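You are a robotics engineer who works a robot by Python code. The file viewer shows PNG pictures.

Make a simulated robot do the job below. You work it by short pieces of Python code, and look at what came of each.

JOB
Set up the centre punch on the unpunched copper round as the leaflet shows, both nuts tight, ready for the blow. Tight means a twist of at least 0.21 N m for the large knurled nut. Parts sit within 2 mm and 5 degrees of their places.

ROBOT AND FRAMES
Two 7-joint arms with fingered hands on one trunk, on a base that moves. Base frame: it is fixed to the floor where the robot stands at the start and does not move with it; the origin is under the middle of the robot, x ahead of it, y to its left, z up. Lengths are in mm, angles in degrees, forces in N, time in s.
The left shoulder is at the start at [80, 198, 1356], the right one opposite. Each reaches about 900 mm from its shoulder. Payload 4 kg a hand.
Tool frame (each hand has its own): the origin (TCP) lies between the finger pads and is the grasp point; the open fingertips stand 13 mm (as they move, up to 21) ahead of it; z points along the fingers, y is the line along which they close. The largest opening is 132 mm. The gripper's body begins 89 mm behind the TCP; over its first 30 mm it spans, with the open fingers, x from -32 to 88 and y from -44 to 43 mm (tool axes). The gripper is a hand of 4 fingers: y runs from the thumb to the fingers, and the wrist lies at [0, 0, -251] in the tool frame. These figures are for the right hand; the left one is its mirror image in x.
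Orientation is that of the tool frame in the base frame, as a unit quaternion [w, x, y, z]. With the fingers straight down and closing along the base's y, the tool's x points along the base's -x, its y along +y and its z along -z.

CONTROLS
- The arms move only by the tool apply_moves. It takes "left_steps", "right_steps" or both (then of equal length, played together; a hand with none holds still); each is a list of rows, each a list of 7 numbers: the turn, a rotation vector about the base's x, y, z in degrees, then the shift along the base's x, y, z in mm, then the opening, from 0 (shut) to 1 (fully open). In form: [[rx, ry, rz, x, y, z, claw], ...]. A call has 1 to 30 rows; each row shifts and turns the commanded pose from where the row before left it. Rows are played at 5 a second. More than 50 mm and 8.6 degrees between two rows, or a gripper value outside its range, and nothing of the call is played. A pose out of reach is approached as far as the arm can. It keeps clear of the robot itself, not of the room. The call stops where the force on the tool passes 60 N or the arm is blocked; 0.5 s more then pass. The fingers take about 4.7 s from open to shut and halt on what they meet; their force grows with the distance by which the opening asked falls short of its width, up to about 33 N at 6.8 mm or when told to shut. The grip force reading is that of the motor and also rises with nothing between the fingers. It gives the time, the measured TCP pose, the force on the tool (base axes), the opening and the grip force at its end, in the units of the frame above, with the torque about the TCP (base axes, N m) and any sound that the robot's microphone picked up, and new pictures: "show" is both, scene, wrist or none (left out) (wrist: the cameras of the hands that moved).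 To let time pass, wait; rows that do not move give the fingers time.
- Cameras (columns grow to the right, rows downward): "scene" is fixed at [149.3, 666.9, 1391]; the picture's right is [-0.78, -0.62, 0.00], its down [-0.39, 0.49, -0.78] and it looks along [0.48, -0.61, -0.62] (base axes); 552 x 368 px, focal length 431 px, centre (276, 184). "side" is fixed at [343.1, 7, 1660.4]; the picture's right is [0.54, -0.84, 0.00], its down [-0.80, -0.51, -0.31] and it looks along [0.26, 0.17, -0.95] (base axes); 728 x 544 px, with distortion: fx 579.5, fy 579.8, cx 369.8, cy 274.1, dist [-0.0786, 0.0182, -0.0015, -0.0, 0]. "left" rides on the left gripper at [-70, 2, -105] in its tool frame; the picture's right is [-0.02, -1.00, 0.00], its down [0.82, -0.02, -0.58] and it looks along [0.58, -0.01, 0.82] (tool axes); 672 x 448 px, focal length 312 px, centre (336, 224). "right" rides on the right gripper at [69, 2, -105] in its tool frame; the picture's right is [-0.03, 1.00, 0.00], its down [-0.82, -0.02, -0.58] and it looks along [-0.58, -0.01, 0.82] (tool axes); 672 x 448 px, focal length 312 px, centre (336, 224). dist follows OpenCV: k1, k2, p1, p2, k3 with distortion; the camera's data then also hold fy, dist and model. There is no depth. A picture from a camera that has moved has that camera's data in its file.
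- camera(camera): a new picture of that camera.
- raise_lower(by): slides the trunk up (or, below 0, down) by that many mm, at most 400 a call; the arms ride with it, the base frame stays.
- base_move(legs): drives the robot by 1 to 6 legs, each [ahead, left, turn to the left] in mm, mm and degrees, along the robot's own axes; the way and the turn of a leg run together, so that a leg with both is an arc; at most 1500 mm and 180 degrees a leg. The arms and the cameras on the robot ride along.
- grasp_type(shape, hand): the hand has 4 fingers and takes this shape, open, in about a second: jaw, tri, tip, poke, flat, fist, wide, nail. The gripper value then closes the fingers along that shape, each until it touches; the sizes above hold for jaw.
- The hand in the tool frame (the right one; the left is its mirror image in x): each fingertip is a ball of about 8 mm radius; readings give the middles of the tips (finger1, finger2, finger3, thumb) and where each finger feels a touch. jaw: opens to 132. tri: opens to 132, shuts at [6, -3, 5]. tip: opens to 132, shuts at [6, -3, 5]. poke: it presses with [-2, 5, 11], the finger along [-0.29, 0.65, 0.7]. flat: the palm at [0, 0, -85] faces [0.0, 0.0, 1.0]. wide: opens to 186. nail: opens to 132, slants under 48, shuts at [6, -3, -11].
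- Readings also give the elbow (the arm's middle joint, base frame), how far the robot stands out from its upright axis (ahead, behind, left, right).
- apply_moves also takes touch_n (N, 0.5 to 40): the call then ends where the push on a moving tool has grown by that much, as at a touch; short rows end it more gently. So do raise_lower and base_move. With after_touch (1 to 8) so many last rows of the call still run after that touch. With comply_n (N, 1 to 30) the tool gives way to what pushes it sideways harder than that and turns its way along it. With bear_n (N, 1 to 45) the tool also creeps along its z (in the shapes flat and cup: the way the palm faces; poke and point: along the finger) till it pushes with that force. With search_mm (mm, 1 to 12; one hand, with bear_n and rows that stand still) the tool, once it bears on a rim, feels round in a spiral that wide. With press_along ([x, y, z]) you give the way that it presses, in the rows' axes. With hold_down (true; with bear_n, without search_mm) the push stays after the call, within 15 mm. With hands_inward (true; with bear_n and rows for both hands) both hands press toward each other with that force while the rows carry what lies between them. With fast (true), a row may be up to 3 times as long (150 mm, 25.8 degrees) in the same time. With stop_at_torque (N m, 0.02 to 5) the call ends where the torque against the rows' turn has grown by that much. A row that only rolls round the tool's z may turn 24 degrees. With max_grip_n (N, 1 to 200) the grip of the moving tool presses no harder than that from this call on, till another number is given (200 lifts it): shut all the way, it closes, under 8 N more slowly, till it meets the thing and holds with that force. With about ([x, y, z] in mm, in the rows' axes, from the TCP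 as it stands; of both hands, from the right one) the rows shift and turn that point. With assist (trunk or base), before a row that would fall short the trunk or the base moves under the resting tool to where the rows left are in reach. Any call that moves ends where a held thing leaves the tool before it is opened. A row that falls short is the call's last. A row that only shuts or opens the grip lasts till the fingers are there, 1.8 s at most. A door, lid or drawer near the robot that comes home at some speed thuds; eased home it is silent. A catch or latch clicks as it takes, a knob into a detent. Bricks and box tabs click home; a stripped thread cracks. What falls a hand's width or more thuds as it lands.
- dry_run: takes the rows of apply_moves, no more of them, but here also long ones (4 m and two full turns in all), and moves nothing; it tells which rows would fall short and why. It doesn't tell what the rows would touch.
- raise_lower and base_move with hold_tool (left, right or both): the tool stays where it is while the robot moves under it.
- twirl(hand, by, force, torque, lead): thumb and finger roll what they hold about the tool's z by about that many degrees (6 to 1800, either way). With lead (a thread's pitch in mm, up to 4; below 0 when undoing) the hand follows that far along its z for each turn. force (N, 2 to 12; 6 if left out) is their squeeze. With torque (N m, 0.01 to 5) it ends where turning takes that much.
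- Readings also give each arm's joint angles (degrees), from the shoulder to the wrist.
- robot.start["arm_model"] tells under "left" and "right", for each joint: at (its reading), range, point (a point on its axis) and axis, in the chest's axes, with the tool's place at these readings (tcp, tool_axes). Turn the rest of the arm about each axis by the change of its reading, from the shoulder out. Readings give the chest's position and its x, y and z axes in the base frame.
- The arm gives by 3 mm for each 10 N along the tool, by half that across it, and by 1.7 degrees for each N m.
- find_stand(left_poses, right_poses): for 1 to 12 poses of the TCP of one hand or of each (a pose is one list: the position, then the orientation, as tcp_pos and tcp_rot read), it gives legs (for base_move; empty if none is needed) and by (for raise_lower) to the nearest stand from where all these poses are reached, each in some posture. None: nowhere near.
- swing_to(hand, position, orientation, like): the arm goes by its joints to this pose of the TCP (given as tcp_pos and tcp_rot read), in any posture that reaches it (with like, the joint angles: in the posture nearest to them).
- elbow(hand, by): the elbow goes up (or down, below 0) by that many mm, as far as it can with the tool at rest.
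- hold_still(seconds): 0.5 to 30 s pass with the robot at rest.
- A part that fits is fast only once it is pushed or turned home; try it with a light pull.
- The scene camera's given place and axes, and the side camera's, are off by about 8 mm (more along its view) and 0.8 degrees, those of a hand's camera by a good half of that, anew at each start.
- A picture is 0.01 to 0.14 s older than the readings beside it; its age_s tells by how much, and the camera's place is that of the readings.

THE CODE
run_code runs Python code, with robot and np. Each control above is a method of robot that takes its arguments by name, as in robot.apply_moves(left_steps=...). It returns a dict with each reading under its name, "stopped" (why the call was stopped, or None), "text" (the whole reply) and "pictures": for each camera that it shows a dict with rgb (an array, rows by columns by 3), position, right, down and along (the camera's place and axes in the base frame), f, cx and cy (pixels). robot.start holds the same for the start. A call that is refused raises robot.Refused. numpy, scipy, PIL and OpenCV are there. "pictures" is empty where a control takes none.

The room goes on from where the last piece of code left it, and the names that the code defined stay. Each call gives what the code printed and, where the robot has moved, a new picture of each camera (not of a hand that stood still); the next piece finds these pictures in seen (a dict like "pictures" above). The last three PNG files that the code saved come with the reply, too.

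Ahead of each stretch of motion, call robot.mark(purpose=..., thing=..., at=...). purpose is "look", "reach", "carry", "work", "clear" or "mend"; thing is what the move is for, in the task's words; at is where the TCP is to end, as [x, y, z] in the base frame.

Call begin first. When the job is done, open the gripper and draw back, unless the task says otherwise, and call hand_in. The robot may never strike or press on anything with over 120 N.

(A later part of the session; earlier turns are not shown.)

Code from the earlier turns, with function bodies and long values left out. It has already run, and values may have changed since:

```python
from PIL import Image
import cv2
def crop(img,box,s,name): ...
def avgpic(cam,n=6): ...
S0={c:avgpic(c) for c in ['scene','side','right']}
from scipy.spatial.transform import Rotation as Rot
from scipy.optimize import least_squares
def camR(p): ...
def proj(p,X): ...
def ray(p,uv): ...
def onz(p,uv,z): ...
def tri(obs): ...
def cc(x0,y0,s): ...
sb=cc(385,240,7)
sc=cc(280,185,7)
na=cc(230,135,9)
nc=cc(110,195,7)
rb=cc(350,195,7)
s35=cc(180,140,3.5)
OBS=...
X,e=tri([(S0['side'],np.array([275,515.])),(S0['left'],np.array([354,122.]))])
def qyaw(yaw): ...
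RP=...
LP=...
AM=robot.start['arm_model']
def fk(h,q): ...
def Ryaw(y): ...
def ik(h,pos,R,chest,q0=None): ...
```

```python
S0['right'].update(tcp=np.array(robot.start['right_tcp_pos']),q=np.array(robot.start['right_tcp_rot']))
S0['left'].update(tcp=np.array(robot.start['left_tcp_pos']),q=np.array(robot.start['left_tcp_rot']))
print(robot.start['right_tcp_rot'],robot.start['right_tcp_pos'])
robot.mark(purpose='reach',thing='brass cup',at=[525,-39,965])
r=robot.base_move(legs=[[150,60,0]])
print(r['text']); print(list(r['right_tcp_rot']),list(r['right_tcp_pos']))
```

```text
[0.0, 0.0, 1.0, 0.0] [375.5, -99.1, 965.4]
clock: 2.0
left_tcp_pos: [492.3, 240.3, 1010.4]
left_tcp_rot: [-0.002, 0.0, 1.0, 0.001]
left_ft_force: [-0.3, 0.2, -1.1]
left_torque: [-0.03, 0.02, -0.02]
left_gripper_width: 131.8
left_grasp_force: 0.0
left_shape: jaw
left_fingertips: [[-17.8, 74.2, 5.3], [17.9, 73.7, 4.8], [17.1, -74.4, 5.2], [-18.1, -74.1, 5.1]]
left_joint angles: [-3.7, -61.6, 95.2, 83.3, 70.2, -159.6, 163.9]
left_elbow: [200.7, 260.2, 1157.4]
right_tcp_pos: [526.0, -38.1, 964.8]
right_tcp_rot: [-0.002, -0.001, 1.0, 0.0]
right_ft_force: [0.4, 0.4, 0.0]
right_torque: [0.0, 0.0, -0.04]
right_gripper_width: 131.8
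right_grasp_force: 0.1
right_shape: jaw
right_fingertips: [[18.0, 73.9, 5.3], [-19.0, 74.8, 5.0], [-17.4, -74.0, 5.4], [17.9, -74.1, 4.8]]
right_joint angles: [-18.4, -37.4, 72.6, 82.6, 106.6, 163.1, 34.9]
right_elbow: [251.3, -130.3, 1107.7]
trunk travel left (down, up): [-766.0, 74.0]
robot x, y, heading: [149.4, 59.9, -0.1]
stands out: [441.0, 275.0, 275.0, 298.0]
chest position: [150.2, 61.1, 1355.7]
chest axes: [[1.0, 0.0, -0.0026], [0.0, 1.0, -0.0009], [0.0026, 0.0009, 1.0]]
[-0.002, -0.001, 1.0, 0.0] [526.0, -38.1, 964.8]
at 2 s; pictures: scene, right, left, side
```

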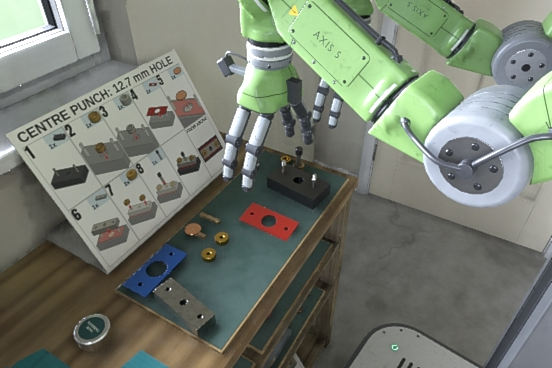

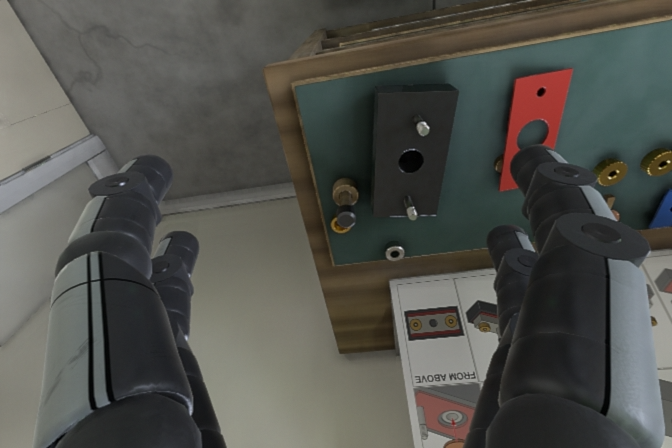

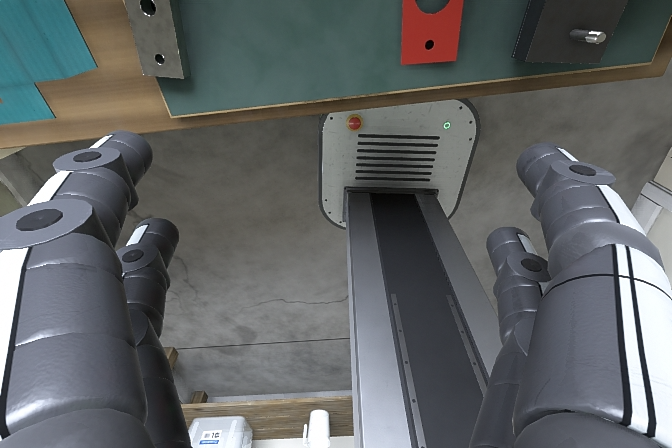

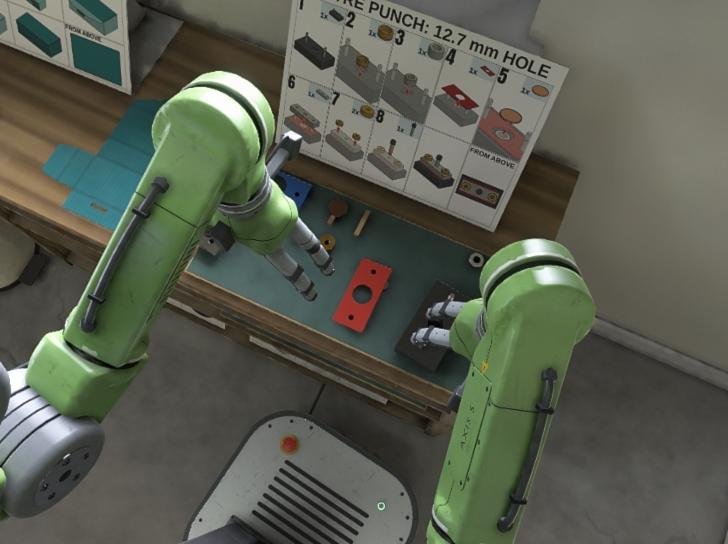

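```python
ST=r
def qR(q): return Rot.from_quat([q[1],q[2],q[3],q[0]]).as_matrix()
V={}
def snap(name,cam,n=6):
    p=avgpic(cam,n)
    if cam in('left','right'):
        p.update(tcp=np.array(ST[cam+'_tcp_pos']),q=np.array(ST[cam+'_tcp_rot']),tips=np.array(ST[cam+'_fingertips']),joints=np.array(ST[cam+'_joint angles']))
    p['cam']=cam; V[name]=p; return p
for c in S0: S0[c]['cam']=c
V.update(scene=S0['scene'],side=S0['side'],R0=S0['right'],L0=S0['left'])
snap('R1','right');snap('L1','left');snap('side1','side');snap('scene1','scene')
ST1=ST
robot.mark(purpose='reach',thing='brass cup',at=[660,-37,772])
ST=robot.grasp_type(shape='tip',hand='right')
def show(r,h):
    print('stopped',r['stopped'])
    for l in r['text'].split('\n'):
        o='left' if h=='right' else 'right'
        if (h!='both' and l.startswith(o+'_')) or l.startswith(('chest axes','stands out','robot x','trunk')) or 'elbow:' in l or '_shape' in l: continue
        print(' ',l)
show(ST,'right')
crop(V['R1']['rgb'],(310,70,530,275),5,'a.png')
```

```text
stopped None
  clock: 2.9
  right_tcp_pos: [522.8, -40.0, 964.6]
  right_tcp_rot: [-0.001, -0.001, 1.0, 0.001]
  right_ft_force: [-0.4, 0.5, -0.5]
  right_torque: [0.0, 0.03, -0.02]
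  right_gripper_width: 131.8
  right_grasp_force: 0.0
  right_fingertips: [[18.0, 73.9, 5.3], [-19.0, 74.8, 5.0], [-17.4, -74.0, 5.4], [17.9, -74.1, 4.8]]
  right_joint angles: [-18.4, -37.4, 72.6, 82.6, 106.6, 163.1, 35.0]
  chest position: [148.8, 59.8, 1356.7]
at 3 s; pictures: scene, side, a.png
```

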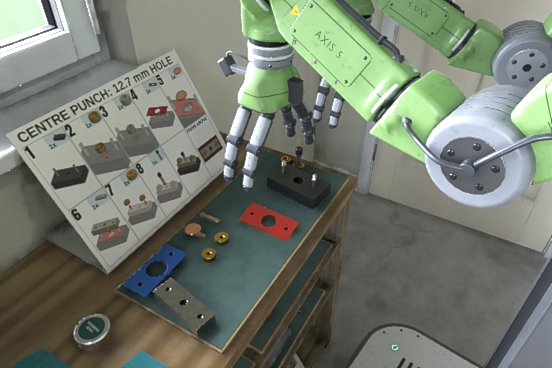

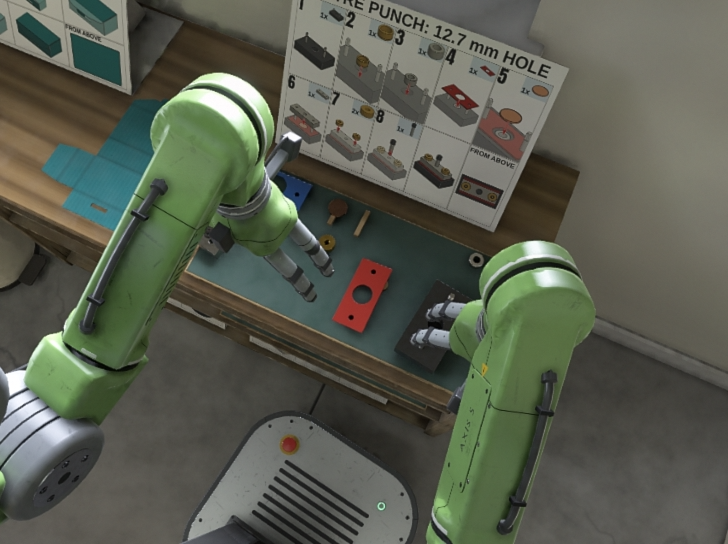

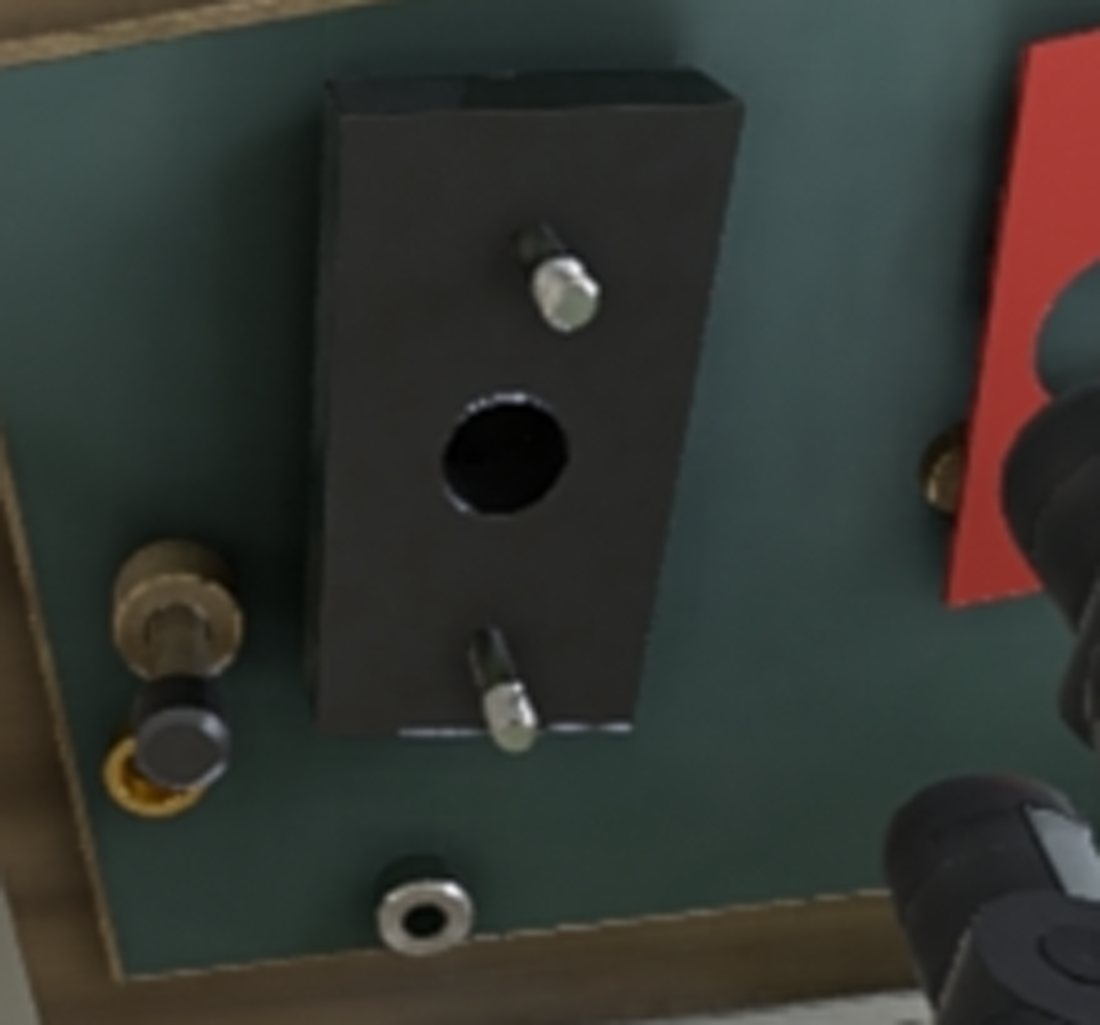

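```python
def pose(h): return np.array(ST[h+'_tcp_pos'],float),qR(ST[h+'_tcp_rot'])
def yawof(R): return np.degrees(np.arctan2(-R[1,0],-R[0,0]))
GR={'left':1.0,'right':1.0}
def path_rows(h,wps,R1=None,g=None,n=None,v=28,blend=25,rot_span=(0,1),g_span=(0,1),ease=True,p0=None,R0=None):
    """rows along waypoints with rounded corners; the turn and the opening are spread over the way"""
    if p0 is None: p0,R0=pose(h)
    P=[p0]+[np.array(w,float) for w in wps]
    D=[P[0]]
    for i in range(1,len(P)-1):
        a,b,c=P[i-1],P[i],P[i+1]; la=np.linalg.norm(b-a); lc=np.linalg.norm(c-b); rr=min(blend,la*.49,lc*.49)
        s=b+(a-b)/la*rr; e=b+(c-b)/lc*rr
        for t in np.linspace(0,1,9): D.append((1-t)**2*s+2*t*(1-t)*b+t*t*e)
    D.append(P[-1]); D=np.array(D); s=np.r_[0,np.cumsum(np.linalg.norm(np.diff(D,axis=0),axis=1))]; L=s[-1]
    rv=np.zeros(3) if R1 is None else np.degrees(Rot.from_matrix(R1@R0.T).as_rotvec())
    if n is None: n=int(max(2,np.ceil(1.35*L/v),np.ceil(1.35*np.linalg.norm(rv)/8.2/(rot_span[1]-rot_span[0]))))
    n=min(n,30)
    w=np.ones(n)
    if ease and n>2:
        k=max(1,min(n//4,4)); t=np.arange(n)+.5; w=np.minimum(1,np.minimum(t+.3,n-t+.3)/(k+.6))
    u=np.r_[0,np.cumsum(w)/w.sum()]
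    Q=np.stack([np.interp(u*L,s,D[:,j]) for j in range(3)],1)
    ur=np.clip((u-rot_span[0])/(rot_span[1]-rot_span[0]),0,1)
    g0=GR[h]; g1=g0 if g is None else g
    ug=np.clip((np.arange(n+1)/n-g_span[0])/(g_span[1]-g_span[0]),0,1)
    return [[float(x) for x in np.r_[rv*(ur[i+1]-ur[i]),Q[i+1]-Q[i],g0+(g1-g0)*ug[i+1]]] for i in range(n)]
def play(h,rows,quiet=False,**kw):
    global ST
    if h=='both':
        ST=robot.apply_moves(left_steps=rows[0],right_steps=rows[1],**kw); GR['left']=rows[0][-1][6]; GR['right']=rows[1][-1][6]
    else:
        ST=robot.apply_moves(**{h+'_steps':rows},**kw); GR[h]=rows[-1][6]
    if not quiet: show(ST,h)
    return ST
snap('R1b','right');snap('L1b','left');snap('side1','side');snap('scene1','scene'); ST1=ST
rows=path_rows('right',[[640,-38,925],[667,-38,865]],Ryaw(-40),g=0.31,n=16,g_span=(0,.9),blend=50)
print(robot.dry_run(right_steps=rows)['text'])
robot.mark(purpose='reach',thing='brass cup',at=[668,-38,775])
play('right',rows);
```

```text
every row is in reach
right fingertips at the last pose, as now bent (base frame): [[701.0, 31.0, 861.0], [728.0, 8.0, 861.0], [633.0, -105.0, 861.0], [606.0, -82.0, 861.0]]
stopped None
  clock: 7.0
  right_tcp_pos: [668.0, -35.9, 864.0]
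  right_tcp_rot: [0.0, 0.341, 0.94, 0.001]
  right_ft_force: [-0.2, -0.3, 0.4]
  right_torque: [0.0, 0.01, 0.0]
  right_gripper_width: 40.9
  right_grasp_force: 0.1
  right_fingertips: [[18.5, 28.0, 5.0], [-17.6, 27.8, 5.2], [-18.2, -28.1, 5.0], [18.3, -28.0, 5.5]]
  right_joint angles: [-12.8, 3.4, 36.0, 63.8, 133.3, 129.6, 95.9]
  right joints allow a turn about the tool's z of: [80.0, -280.0]
  chest position: [149.7, 61.0, 1356.0]
at 7 s; pictures: scene, right, side
```

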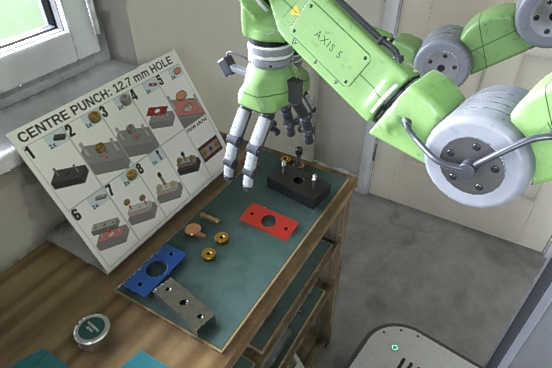

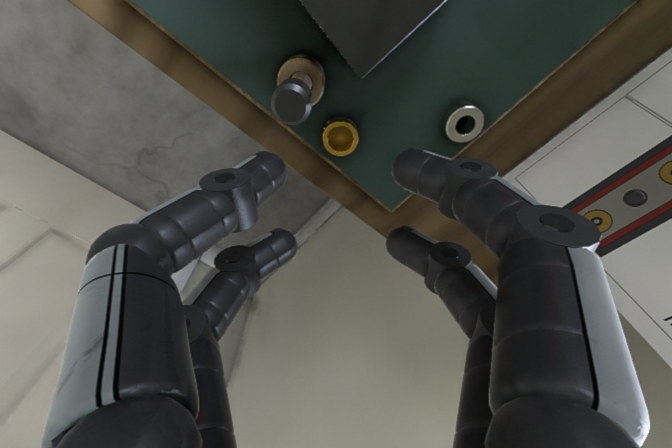

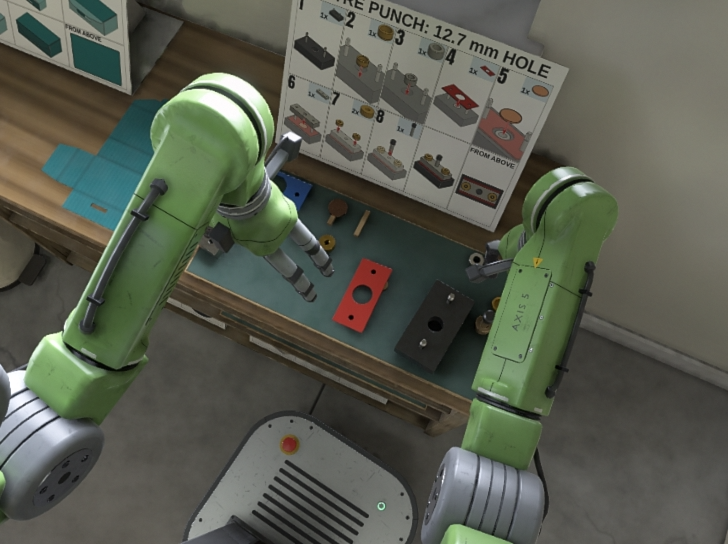

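```python
snap('R2','right',8)
print(ST['text'])
crop(V['R2']['rgb'],(240,45,380,200),7,'a.png')
crop(V['R2']['rgb'],(370,90,510,270),6,'b.png')
crop(V['R2']['rgb'],(80,130,320,340),5,'c.png')
for k in ['R0','R1','R1b','R2']:
    p=V[k];R=qR(p['q']); print(k,R.T@(p['position']-p['tcp']),np.degrees(Rot.from_matrix(R.T@camR(p)).as_rotvec()))
```

```text
clock: 7.0
left_tcp_pos: [491.6, 241.1, 1009.6]
left_tcp_rot: [0.0, -0.001, 1.0, 0.0]
left_ft_force: [0.3, 0.4, -0.1]
left_torque: [0.02, -0.02, -0.05]
left_gripper_width: 131.8
left_grasp_force: 0.1
left_shape: jaw
left_fingertips: [[-17.8, 74.2, 5.3], [17.9, 73.7, 4.8], [17.1, -74.4, 5.2], [-18.1, -74.1, 5.1]]
left_joint angles: [-3.7, -61.9, 95.3, 83.5, 70.3, -159.7, 163.9]
left_elbow: [202.5, 260.0, 1155.1]
right_tcp_pos: [668.0, -35.9, 864.0]
right_tcp_rot: [0.0, 0.341, 0.94, 0.001]
right_ft_force: [-0.2, -0.3, 0.4]
right_torque: [0.0, 0.01, 0.0]
right_gripper_width: 40.9
right_grasp_force: 0.1
right_shape: tip
right_fingertips: [[18.5, 28.0, 5.0], [-17.6, 27.8, 5.2], [-18.2, -28.1, 5.0], [18.3, -28.0, 5.5]]
right_joint angles: [-12.8, 3.4, 36.0, 63.8, 133.3, 129.6, 95.9]
right_elbow: [371.7, -104.6, 1080.1]
right joints allow a turn about the tool's z of: [80.0, -280.0]
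trunk travel left (down, up): [-766.0, 74.0]
robot x, y, heading: [149.3, 59.8, -0.1]
stands out: [583.0, 275.0, 275.0, 279.0]
chest position: [149.7, 61.0, 1356.0]
chest axes: [[1.0, 0.0, -0.0016], [0.0, 1.0, -0.0003], [0.0016, 0.0003, 1.0]]
R0 [  70.1    1.8 -103.8] [-27.36 -27.99  88.25]
R1 [  71.92    0.94 -104.21] [-27.41 -28.2   88.43]
R1b [  69.91    1.55 -104.26] [-27.18 -28.18  88.33]
R2 [  69.3     0.86 -103.35] [-27.29 -28.16  88.21]
at 7 s; pictures: a.png, b.png, c.png
```

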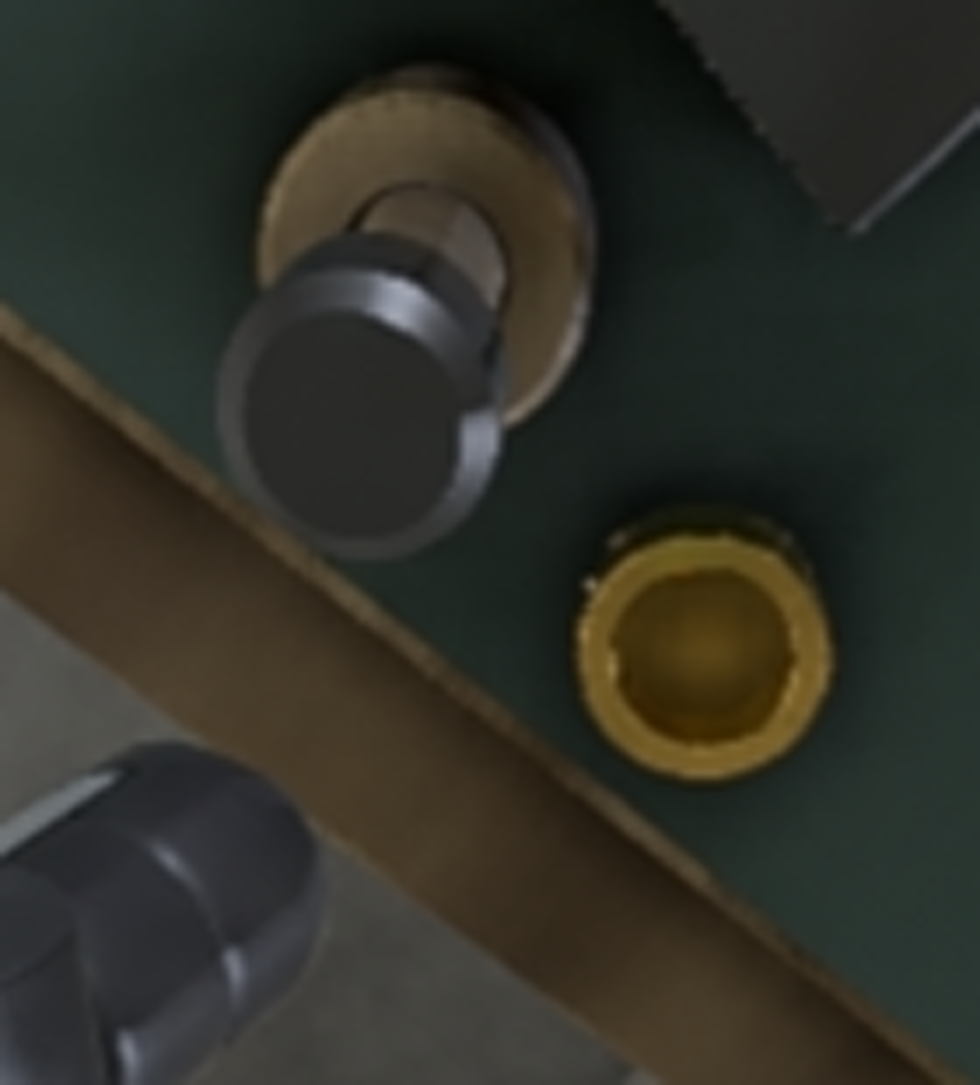

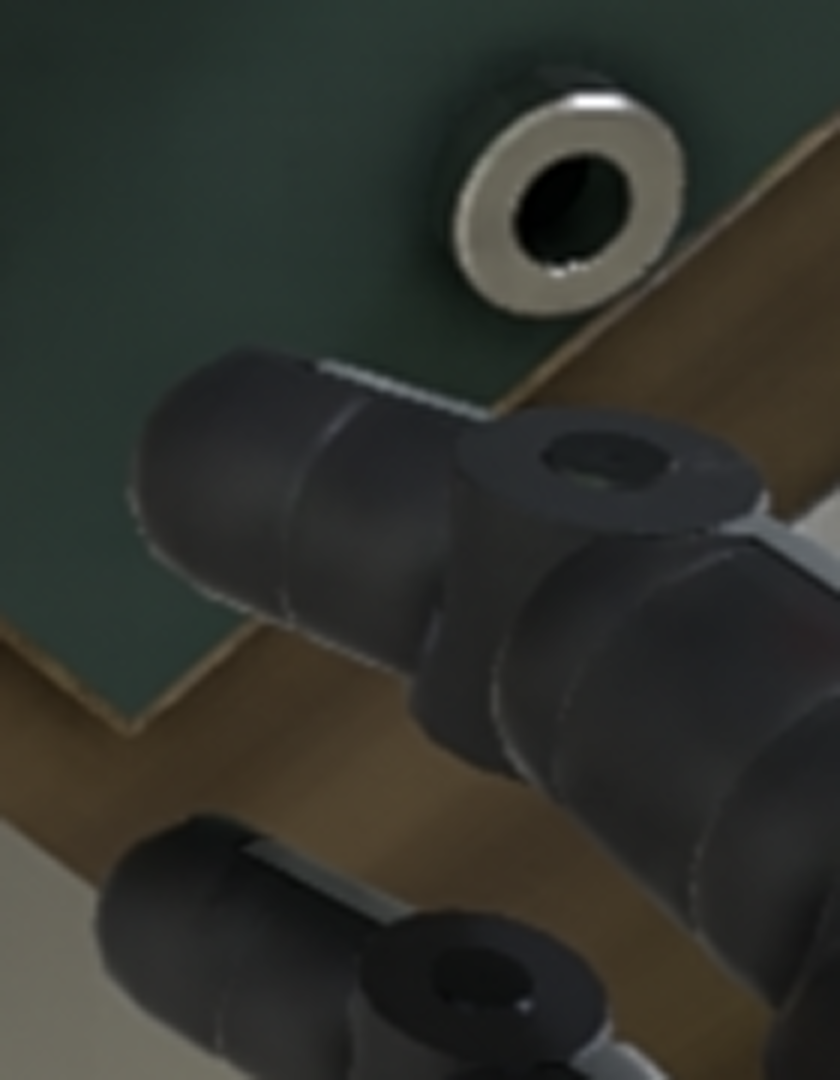

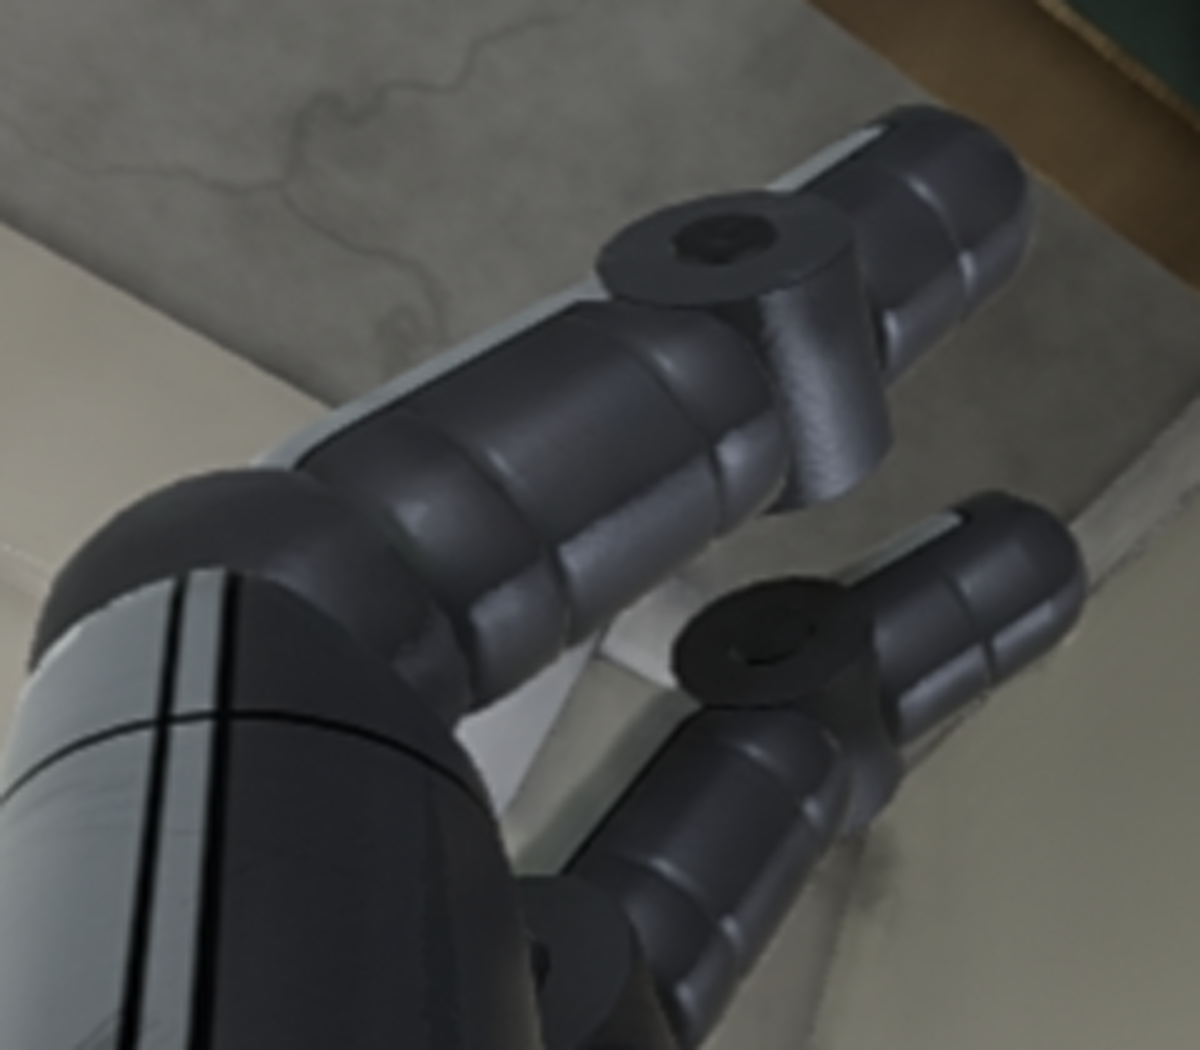

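```python
from scipy.ndimage import map_coordinates, gaussian_filter
def samp(img,uv):
    uv=np.asarray(uv); return np.stack([map_coordinates(img[...,c].astype(float),[uv[...,1]-.5,uv[...,0]-.5],order=1,mode='nearest') for c in range(3)],-1)
def edge_snap(img,pts,nrm,w=2.5,fn=None):
    ts=np.arange(-w,w+.01,.1); out=[];st=[]
    for p,n in zip(pts,nrm):
        a=samp(img,p+np.outer(ts+.7,n)); b=samp(img,p+np.outer(ts-.7,n))
        g=np.linalg.norm(a-b,axis=1) if fn is None else fn(a)-fn(b)
        i=int(np.argmax(g)); lo=i;hi=i
        while lo>0 and g[lo-1]>.6*g[i]: lo-=1
        while hi<len(g)-1 and g[hi+1]>.6*g[i]: hi+=1
        ww=g[lo:hi+1]-.6*g[i]; t=(ts[lo:hi+1]*ww).sum()/ww.sum() if ww.sum()>0 else ts[i]
        out.append(p+t*n); st.append(g[i] if 0<i<len(g)-1 else 0)
    return np.array(out),np.array(st)
def circ(c,r,a=None,R=np.eye(3)):
    a=np.radians(np.arange(0,360,7.5)) if a is None else np.radians(a)
    return np.array(c,float)+r*np.stack([np.cos(a),np.sin(a),0*a],1)@R.T
def fit_circle(p,c,r,w=2.5,a=None,fn=None,fixr=False,it=3,minst=6):
    c=np.array(c,float)
    for k in range(it):
        uv=proj(p,circ(c,r,a)); aa=np.arange(0,360,7.5) if a is None else np.array(a)
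        tg=proj(p,circ(c,r,aa+.5))-uv; n=np.stack([tg[:,1],-tg[:,0]],1); n/=np.linalg.norm(n,axis=1)[:,None]
        n*=np.sign(np.sum(n*(uv-proj(p,c)),1))[:,None]
        e,st=edge_snap(p['rgb'],uv,n,w if k==0 else min(w,1.6),fn); ok=st>minst
        W=np.array([onz(p,u,c[2]) for u in e[ok]])
        s=least_squares(lambda x:np.r_[np.hypot(W[:,0]-x[0],W[:,1]-x[1])-(r if fixr else x[2]),1e-4*(x[2]-r)],[c[0],c[1],r],loss='soft_l1',f_scale=.15)
        c[:2]=s.x[:2]; r=r if fixr else s.x[2]
    return dict(c=c,r=r,rms=float(np.sqrt(np.mean(s.fun**2))),n=int(ok.sum()),uv=proj(p,c)[0],e=e[ok])
def pf(n,f): print(n,f['c'],'r %.2f rms %.2f n %d'%(f['r'],f['rms'],f['n']),f['uv'])
def overlay(p,box,s,name,curves=(),pts=(),gain=1.0):
    x0,y0,x1,y1=[int(v) for v in box]; x0=max(x0,0);y0=max(y0,0)
    im=cv2.resize(np.ascontiguousarray(p['rgb'][y0:y1,x0:x1]),None,fx=s,fy=s,interpolation=cv2.INTER_CUBIC)
    if gain!=1: im=(255*(im/255.)**(1/gain)).astype(np.uint8)
    cols=[(0,255,0),(255,0,255),(0,255,255),(255,255,0),(255,128,0)]
    for i,c in enumerate(curves): cv2.polylines(im,[np.round(((np.array(c)-[x0,y0])*s-.5)*16).astype(np.int32)],True,cols[i%5],1,cv2.LINE_AA,4)
    for u in pts: cv2.circle(im,tuple(int(v) for v in np.round((np.array(u)-[x0,y0])*s-.5)),2,(255,0,0),-1)
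    Image.fromarray(im).save(name)
def ball_outline(p,c,r=8):
    d=np.array(c,float)-p['position']; L=np.linalg.norm(d); d/=L
    e1=np.cross(camR(p)[:,1],d); e1/=np.linalg.norm(e1); e2=np.cross(d,e1)
    return proj(p,circ(p['position']+d*L,r/np.sqrt(1-(r/L)**2),R=np.stack([e1,e2,d],1)))
HE0={}
for h,ks in [('right',['R0','R1b','R2']),('left',['L0','L1b'])]:
    HE0[h]=(np.mean([qR(V[k]['q']).T@(V[k]['position']-V[k]['tcp']) for k in ks]+[[69,2,-105] if h=='right' else [-70,2,-105]],0),Rot.from_matrix([qR(V[k]['q']).T@camR(V[k]) for k in ks]).mean().as_matrix())
def mk(p,pos,R):
    q=dict(p); q.update(position=np.array(pos),right=R[:,0],down=R[:,1],along=R[:,2]); return q
pt=mk(V['R2'],*HE0['right'])
tips=[[18,28,5.1],[-18,28,5.1],[-18,-28,5.1],[18,-28,5.1]]
overlay(pt,(220,130,460,280),5,'a.png',[ball_outline(pt,t) for t in tips],gain=1.5)
pt=mk(V['R1b'],*HE0['right'])
overlay(pt,(90,130,600,290),2.5,'b.png',[ball_outline(pt,[x,y,5.1]) for x in(18,-18) for y in (74,-74)],gain=1.5)
print(HE0)
r=robot.camera(camera='right');print(r.keys(),r['pictures']['right']['position'],V['R2']['position'],seen['right']['position'])
```

```text
{'right': (array([  69.58,    1.55, -104.1 ]), array([[-0.03, -0.82, -0.58],
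       [ 1.  , -0.02, -0.02],
       [ 0.  , -0.58,  0.82]])), 'left': (array([ -69.83,    1.39, -105.63]), array([[-0.02,  0.82,  0.58],
       [-1.  , -0.02, -0.01],
       [ 0.  , -0.58,  0.82]]))}
dict_keys(['stopped', 'text', 'taken', 'pictures']) [615.3   9.  967.4] [615.3   9.  967.4] [615.3   9.  967.4]
at 7 s; pictures: a.png, b.png
```

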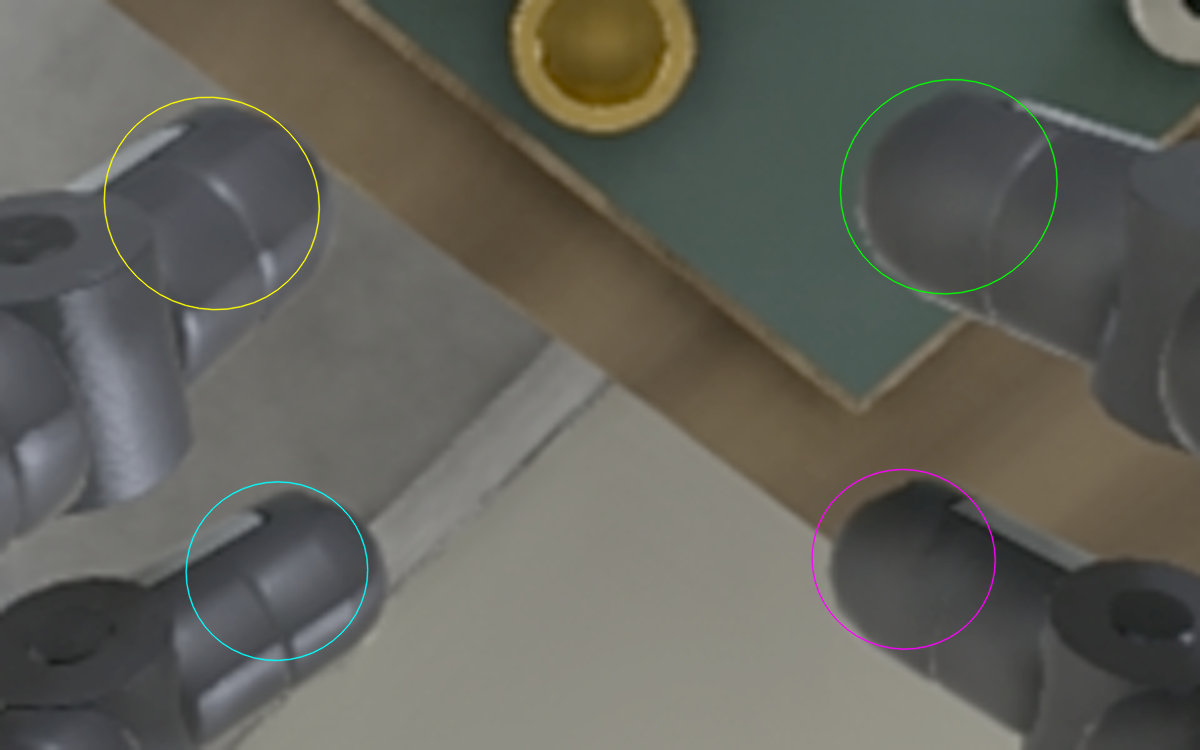

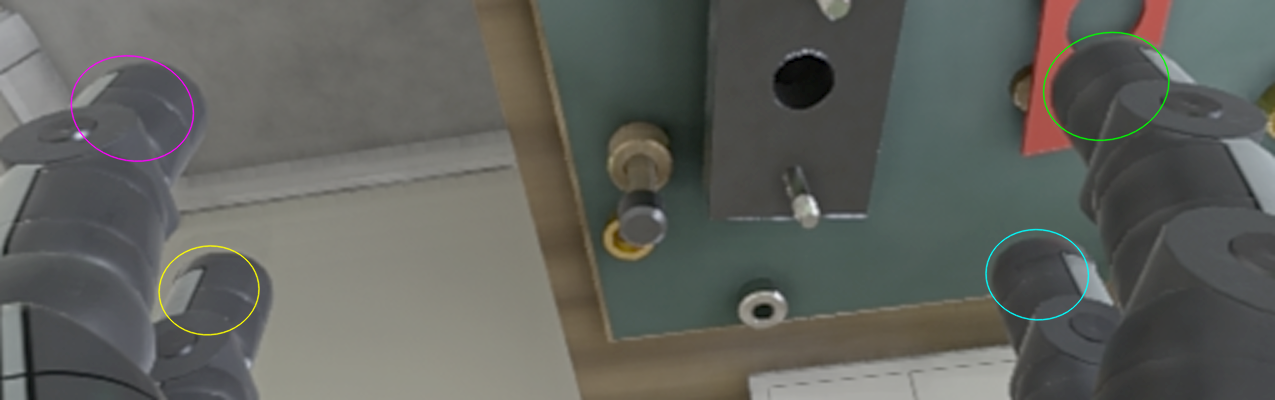

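```python
def toolpose(p):
    h=p['cam']; t,Rc=HE0[h]; R1=qR(p['q']); R2=camR(p)@Rc.T
    R=Rot.from_matrix([R1,R2]).mean().as_matrix()
    return (p['tcp']+p['position']-R2@t)/2,R
SIL={'right':[],'left':[]}
def add_sil(h,view,tips,he,shift=(0,0),w=2.5):
    pt=mk(V[view],*he); allp=[]
    for t in tips:
        o=ball_outline(pt,t)+shift; c=o.mean(0); n=o-c; n/=np.linalg.norm(n,axis=1)[:,None]
        inward=np.sign(336-c[0]); ang=np.degrees(np.arctan2(-n[:,1],n[:,0]*inward))
        m=(ang>-25)&(ang<85)
        e,st=edge_snap(pt['rgb'],o[m],n[m],w)
        for u in e[st>6]: SIL[h].append((np.array(t,float),u)); allp.append(u)
    return allp
a=add_sil('right','R2',tips,HE0['right'],(3.5,2.7))
add_sil('right','R1b',[[x,y,5.1] for x in(18,-18) for y in (74,-74)],HE0['right'],(4,2.7))
add_sil('right','R0',[[x,y,5.1] for x in(18,-18) for y in (74,-74)],HE0['right'],(4,2.7))
OB={k:{({'right':'R0'}.get(c,c)):(uv,0.6) for c,uv in o.items()} for k,o in OBS.items()}
def ob(k,v,uv,s=0.6): OB.setdefault(k,{})[v]=(np.array(uv,float),s)
r1=cc(310,70,5); r2a=cc(240,45,7); r2b=cc(370,90,6)
for k,uv in dict(die=(425,917),cup=(156,777),punch=(182,749),hole=(506,456),studF=(514,733),studN=(572,306),bFL=(633,729),bFR=(318,733),bNL=(746,103),bNR=(341,115),bNLbot=(694,68),matFR=(118,980),rFR=(947,607),rNR=(1028,44)).items(): ob(k,'R1',r1(*uv))
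ob('punch','R2',r2a(352,422));ob('cup','R2',r2a(705,656),.3);ob('bFR','R2',r2a(850,238));ob('die','R2',r2b(572,211),.4);ob('matFR','R2',r2b(131,733))
LOOSE={'R1':2.0,'L1':2.0}
def BA(verbose=True):
    global CAM,HE,LM,TP
    keys=[k for k in OB if len(OB[k])>=2]; views=sorted({v for k in keys for v in OB[k]})
    X0=np.array([tri([(V[v],o[0]) for v,o in OB[k].items()])[0] for k in keys])
    tp={v:toolpose(V[v]) for v in views if V[v]['cam'] in HE0}
    per={v:([i for i,k in enumerate(keys) if v in OB[k]],np.array([OB[k][v][0] for k in keys if v in OB[k]]),np.array([OB[k][v][1] for k in keys if v in OB[k]])) for v in views}
    sil={h:(np.array([s[0] for s in SIL[h]]),np.array([s[1] for s in SIL[h]])) for h in SIL if SIL[h]}
    rv=lambda x:Rot.from_rotvec(np.radians(x)).as_matrix()
    def unpack(x):
        he={h:(HE0[h][0]+x[6*i:6*i+3],rv(x[6*i+3:6*i+6])@HE0[h][1]) for i,h in enumerate(['right','left'])}
        cams={};T={}
        for i,v in enumerate(views):
            d=x[13+6*i:19+6*i]; p=V[v]
            if v in tp:
                t,R=tp[v]; t=t+d[:3]; R=rv(d[3:])@R; T[v]=(t,R); cams[v]=mk(p,t+R@he[p['cam']][0],R@he[p['cam']][1])
            else: cams[v]=mk(p,p['position']+d[:3],rv(d[3:])@camR(p))
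        return he,cams,T,X0+x[13+6*len(views):].reshape(-1,3)
    def f(x):
        he,cams,T,X=unpack(x); res=[x[:12]/np.tile([3,3,3,.4,.4,.4],2),[x[12]/.4]]
        for i,v in enumerate(views):
            sg=np.array([.55,.55,.5,.1,.1,.1])*LOOSE.get(v,1) if v in tp else np.array([8,8,10,.7,.7,.7])
            res.append(x[13+6*i:19+6*i]/sg); idx,uv,s=per[v]
            res.append(((proj(cams[v],X[idx])-uv)/s[:,None]).ravel())
        for h,(C,U) in sil.items():
            d=np.c_[(U-[336,224])/311.8,np.ones(len(U))]@he[h][1].T; d/=np.linalg.norm(d,axis=1)[:,None]
            res.append((np.linalg.norm(np.cross(C-he[h][0],d),axis=1)-8-x[12])/.5)
        return np.concatenate(res)
    s=least_squares(f,np.zeros(13+6*len(views)+X0.size),loss='soft_l1',f_scale=1.5)
    HE,CAM,TP,X=unpack(s.x); LM=dict(zip(keys,X))
    if verbose:
        print('HE',s.x[:13])
        for i,v in enumerate(views):
            idx,uv,sg=per[v]; print(v,s.x[13+6*i:19+6*i],'rms px %.2f'%np.sqrt(np.mean((proj(CAM[v],X[idx])-uv)**2)))
        print('; '.join('%s %s'%(k,np.round(LM[k],1)) for k in keys))
BA()
for k,rr in [('cup',12),('cup',8.5),('die',12),('die',6.4)]:
    for v in ['R2','side']: pf(k+v,fit_circle(CAM[v],LM[k],rr,w=1.5))
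for v in ['R0','R1','side']: pf('hole'+v,fit_circle(CAM[v],LM['hole'],12.5,w=1.5))
```

```text
HE [ 0.94 -0.63 -1.13  0.33  0.29  0.15 -0.    0.    0.    0.    0.   -0.   -0.17]
R0 [ 0.04 -0.01  0.08  0.   -0.04 -0.01] rms px 0.22
R1 [ 0.1   0.24 -0.02  0.02 -0.04  0.06] rms px 0.26
R2 [-0.08 -0.04 -0.1  -0.02  0.01 -0.01] rms px 0.14
scene [-0.3  -0.48  6.09  0.52  0.39 -0.22] rms px 0.24
side [ 3.41 -1.39  2.63  0.13 -0.39  0.04] rms px 0.21
die [719.2  30.  760. ]; cup [671.5 -38.6 759.9]; punch [628.3 -33.4 813.9]; hole [582.   31.8 780.6]; studF [624.7  31.7 815.6]; studN [540.2  31.2 817.1]; bFL [647.   67.1 781.4]; bFR [647.9  -2.7 779.8]; bNL [517.2  65.7 780.5]; bNR [517.6  -3.8 779.9]; bNLbot [516.9  65.5 752.3]; matFR [751.2 -50.7 747. ]; redF [609.8 163.7 758.1]; redN [525.4 153.1 756.3]; redC [567.4 158.4 757.2]; rFR [628.2 138.1 763.4]; rNR [512.9 124.  757.9]; rNL [507.  178.4 750.3]; rFL [622.7 192.2 753.8]; cu [674.1 276.1 760. ]; nutL [600.3 304.  760.9]; nutR [611.  256.8 760.4]; barF [590.6 413.  771.2]; barC [548.1 414.9 771.9]; barN [506.2 417.2 771. ]; blueR [656.9 349.7 761.1]; blueL [645.6 433.3 760.9]
cupR2 [671.63 -38.83 759.88] r 12.33 rms 0.15 n 47 [340.51 139.27]
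cupside [671.59 -39.15 759.88] r 12.29 rms 0.23 n 48 [499.5  304.26]
cupR2 [671.47 -38.76 759.88] r 8.92 rms 0.21 n 48 [340.44 139.03]
cupside [671.35 -38.88 759.88] r 8.69 rms 0.43 n 34 [499.28 304.3 ]
dieR2 [718.85  29.91 760.04] r 12.32 rms 0.10 n 48 [464.83 124.78]
dieside [718.12  29.64 760.04] r 12.23 rms 0.28 n 48 [476.51 260.04]
dieR2 [719.37  30.07 760.04] r 6.27 rms 0.10 n 48 [465.43 125.21]
dieside [718.96  29.59 760.04] r 5.99 rms 0.15 n 48 [476.79 259.66]
holeR0 [583.18  31.62 780.62] r 11.67 rms 0.28 n 48 [445.99 270.96]
holeR1 [582.71  31.8  780.62] r 11.94 rms 0.19 n 48 [411.05 161.8 ]
holeside [582.33  31.63 780.62] r 12.00 rms 0.27 n 48 [435.6 323.9]
at 7 s; pictures: none, as the robot has not moved
```

```python
Rg=Ryaw(-40); tgt=np.array([671.5,-38.7,786])-Rg@[18,0,0]
robot.mark(purpose='reach',thing='brass cup',at=[float(tgt[0]),float(tgt[1]),764])
rows=path_rows('right',[tgt+[0,0,50],tgt],Rg,n=7,p0=TP['R2'][0],R0=TP['R2'][1])
play('right',rows); snap('R3','right',8)
crop(V['R3']['rgb'],(160,0,620,280),3,'a.png')
```

```text
stopped None
  clock: 8.8
  right_tcp_pos: [683.1, -50.3, 788.3]
  right_tcp_rot: [-0.002, 0.345, 0.939, -0.001]
  right_ft_force: [0.6, 0.2, 0.5]
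  right_torque: [0.04, 0.02, 0.01]
  right_gripper_width: 41.2
  right_grasp_force: 0.1
  right_fingertips: [[18.5, 28.0, 5.0], [-17.6, 27.8, 5.2], [-18.2, -28.1, 5.0], [18.3, -28.0, 5.5]]
  right_joint angles: [-10.7, 11.7, 22.5, 56.6, 144.0, 110.9, 105.0]
  right joints allow a turn about the tool's z of: [60.0, -280.0]
  chest position: [149.9, 61.0, 1356.1]
at 9 s; pictures: scene, right, side, a.png
```

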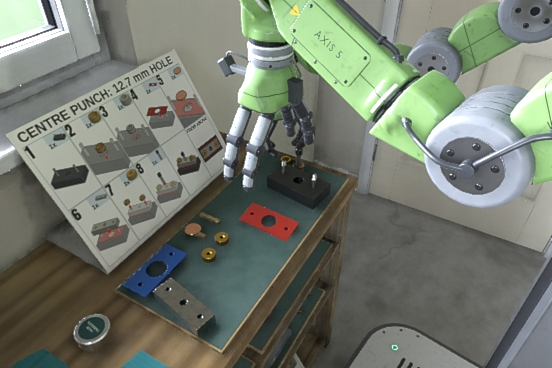

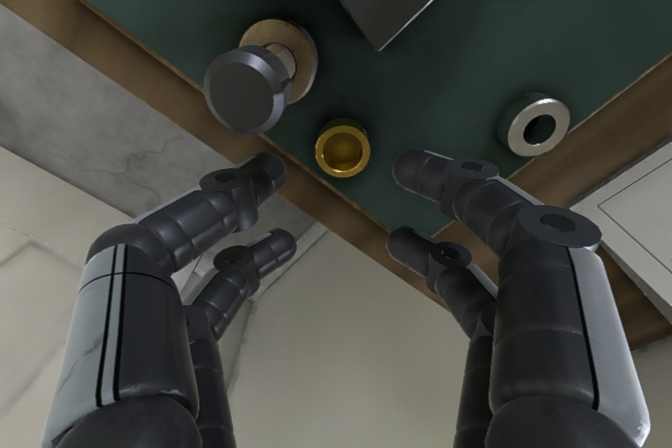

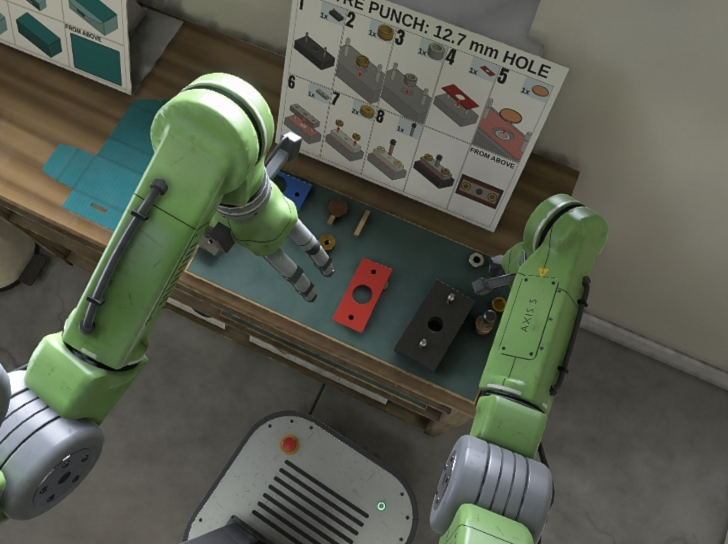

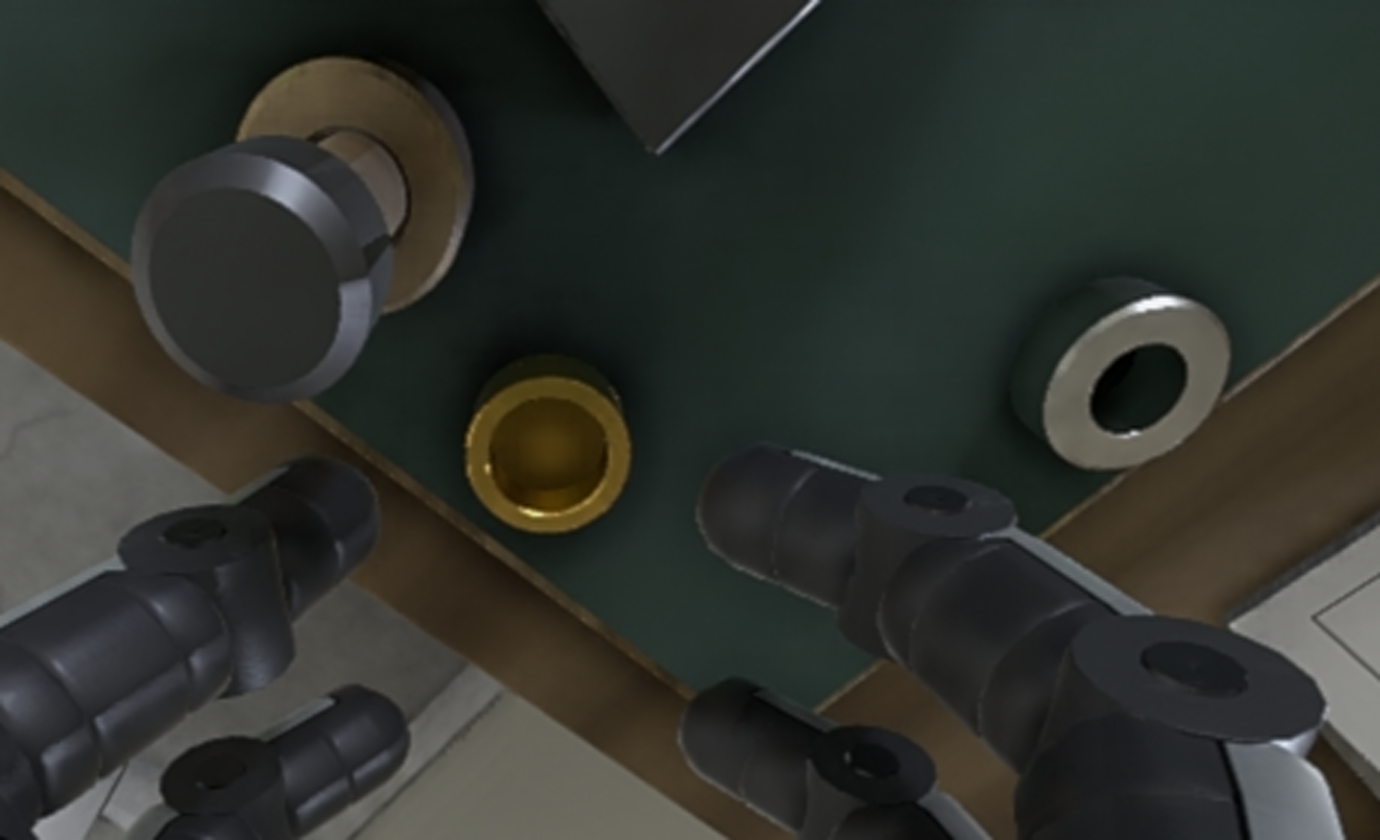

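```python
def camof(v):
    p=V[v]; t,R=toolpose(p); he=HE[p['cam']]; return mk(p,t+R@he[0],R@he[1])
r3=cc(160,0,3)
c3=camof('R3')
for k,uv,rr in [('cup',(548,455),12.3),('die',(1138,385),12.3),('punch',(246,279),8)]:
    f=fit_circle(c3,onz(c3,r3(*uv),LM[k][2]),rr,w=2); pf(k,f); ob(k,'R3',f['uv'],.25)
    f=fit_circle(CAM['R2'],LM[k],rr,w=1.5); pf(k,f); ob(k,'R2',f['uv'],.25)
ob('bFR','R3',r3(657,156),.4)
BA()
for v in ['R2','R3']:
    for k,rr in [('cup',12.3),('cup',8.9),('die',12.3),('die',6.35),('punch',8)]: pf(v+k,fit_circle(CAM[v],LM[k],rr,w=1.5))
t,R=TP['R3']; print('tcp',t,'cup in tool',R.T@(LM['cup']-t))
c=CAM['R3']
overlay(c,(300,100,390,190),10,'a.png',[proj(c,circ(LM['cup']-[0,0,d],12.4)) for d in (0,12)],gain=1.8)
overlay(c,(485,80,585,170),10,'b.png',[proj(c,circ(LM['die']-[0,0,d],12.4)) for d in (0,12)]+[proj(c,circ(LM['die']-[0,0,d],6.4)) for d in (0,12)],gain=1.8)
```

```text
cup [671.69 -39.86 759.88] r 12.35 rms 0.10 n 48 [342.65 152.84]
cup [671.63 -38.83 759.88] r 12.33 rms 0.15 n 47 [340.51 139.27]
die [719.4   29.63 760.04] r 12.37 rms 0.09 n 48 [538.32 129.43]
die [718.85  29.91 760.04] r 12.32 rms 0.10 n 48 [464.83 124.78]
punch [628.18 -34.87 813.88] r 7.74 rms 0.05 n 38 [241.88  97.82]
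punch [628.59 -33.73 813.88] r 7.55 rms 0.06 n 47 [290.34 106.15]
HE [ 1.17 -0.51 -0.95  0.36  0.17  0.18  0.    0.   -0.    0.    0.   -0.   -0.17]
R0 [ 0.13 -0.05  0.11  0.   -0.05 -0.01] rms px 0.21
R1 [ 0.1   0.05  0.14  0.   -0.02  0.08] rms px 0.24
R2 [-0.3  -0.32  0.15 -0.02 -0.01 -0.01] rms px 0.08
R3 [ 0.11  0.39 -0.32 -0.02  0.01 -0.02] rms px 0.03
scene [ 0.5  -1.6   3.87  0.43  0.32 -0.26] rms px 0.24
side [ 4.39 -1.3   1.49  0.09 -0.36  0.04] rms px 0.21
die [717.9  29.3 762.2]; cup [671.3 -39.1 761.2]; punch [628.3 -33.8 814.9]; hole [581.9  31.2 781.7]; studF [624.4  31.1 816.7]; studN [540.2  30.7 818. ]; bFL [646.7  66.4 782.6]; bFR [647.7  -3.1 780.8]; bNL [517.3  65.1 781.4]; bNR [517.7  -4.3 780.9]; bNLbot [517.   64.8 753.3]; matFR [750.5 -50.9 748.6]; redF [609.6 162.8 759.1]; redN [525.5 152.2 757.2]; redC [567.4 157.5 758.3]; rFR [628.  137.2 764.5]; rNR [513.1 123.1 758.8]; rNL [507.2 177.5 751.3]; rFL [622.5 191.2 754.9]; cu [673.8 274.8 761. ]; nutL [600.2 302.7 761.9]; nutR [610.9 255.6 761.4]; barF [590.6 411.4 772. ]; barC [548.1 413.3 772.7]; barN [506.4 415.7 771.8]; blueR [656.6 348.2 762.1]; blueL [645.3 431.6 761.8]
R2cup [671.27 -39.01 761.2 ] r 12.27 rms 0.14 n 47 [340.51 139.27]
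R2cup [671.11 -38.94 761.2 ] r 8.88 rms 0.21 n 48 [340.44 139.03]
R2die [717.85  29.26 762.16] r 12.21 rms 0.09 n 48 [464.83 124.78]
R2die [718.37  29.42 762.16] r 6.22 rms 0.10 n 48 [465.43 125.21]
R2punch [628.37 -33.81 814.9 ] r 7.51 rms 0.06 n 47 [290.34 106.15]
R3cup [671.32 -39.06 761.2 ] r 12.20 rms 0.10 n 48 [342.65 152.85]
R3cup [671.15 -38.84 761.2 ] r 8.95 rms 0.10 n 48 [342.76 152.27]
R3die [717.86  29.28 762.16] r 12.13 rms 0.09 n 48 [538.31 129.43]
R3die [718.44  29.54 762.16] r 6.34 rms 0.07 n 48 [539.5  130.02]
R3punch [628.35 -33.83 814.9 ] r 7.58 rms 0.04 n 44 [241.91  97.92]
tcp [683.39 -51.06 787.83] cup in tool [16.88  1.43 26.69]
at 9 s; pictures: a.png, b.png
```

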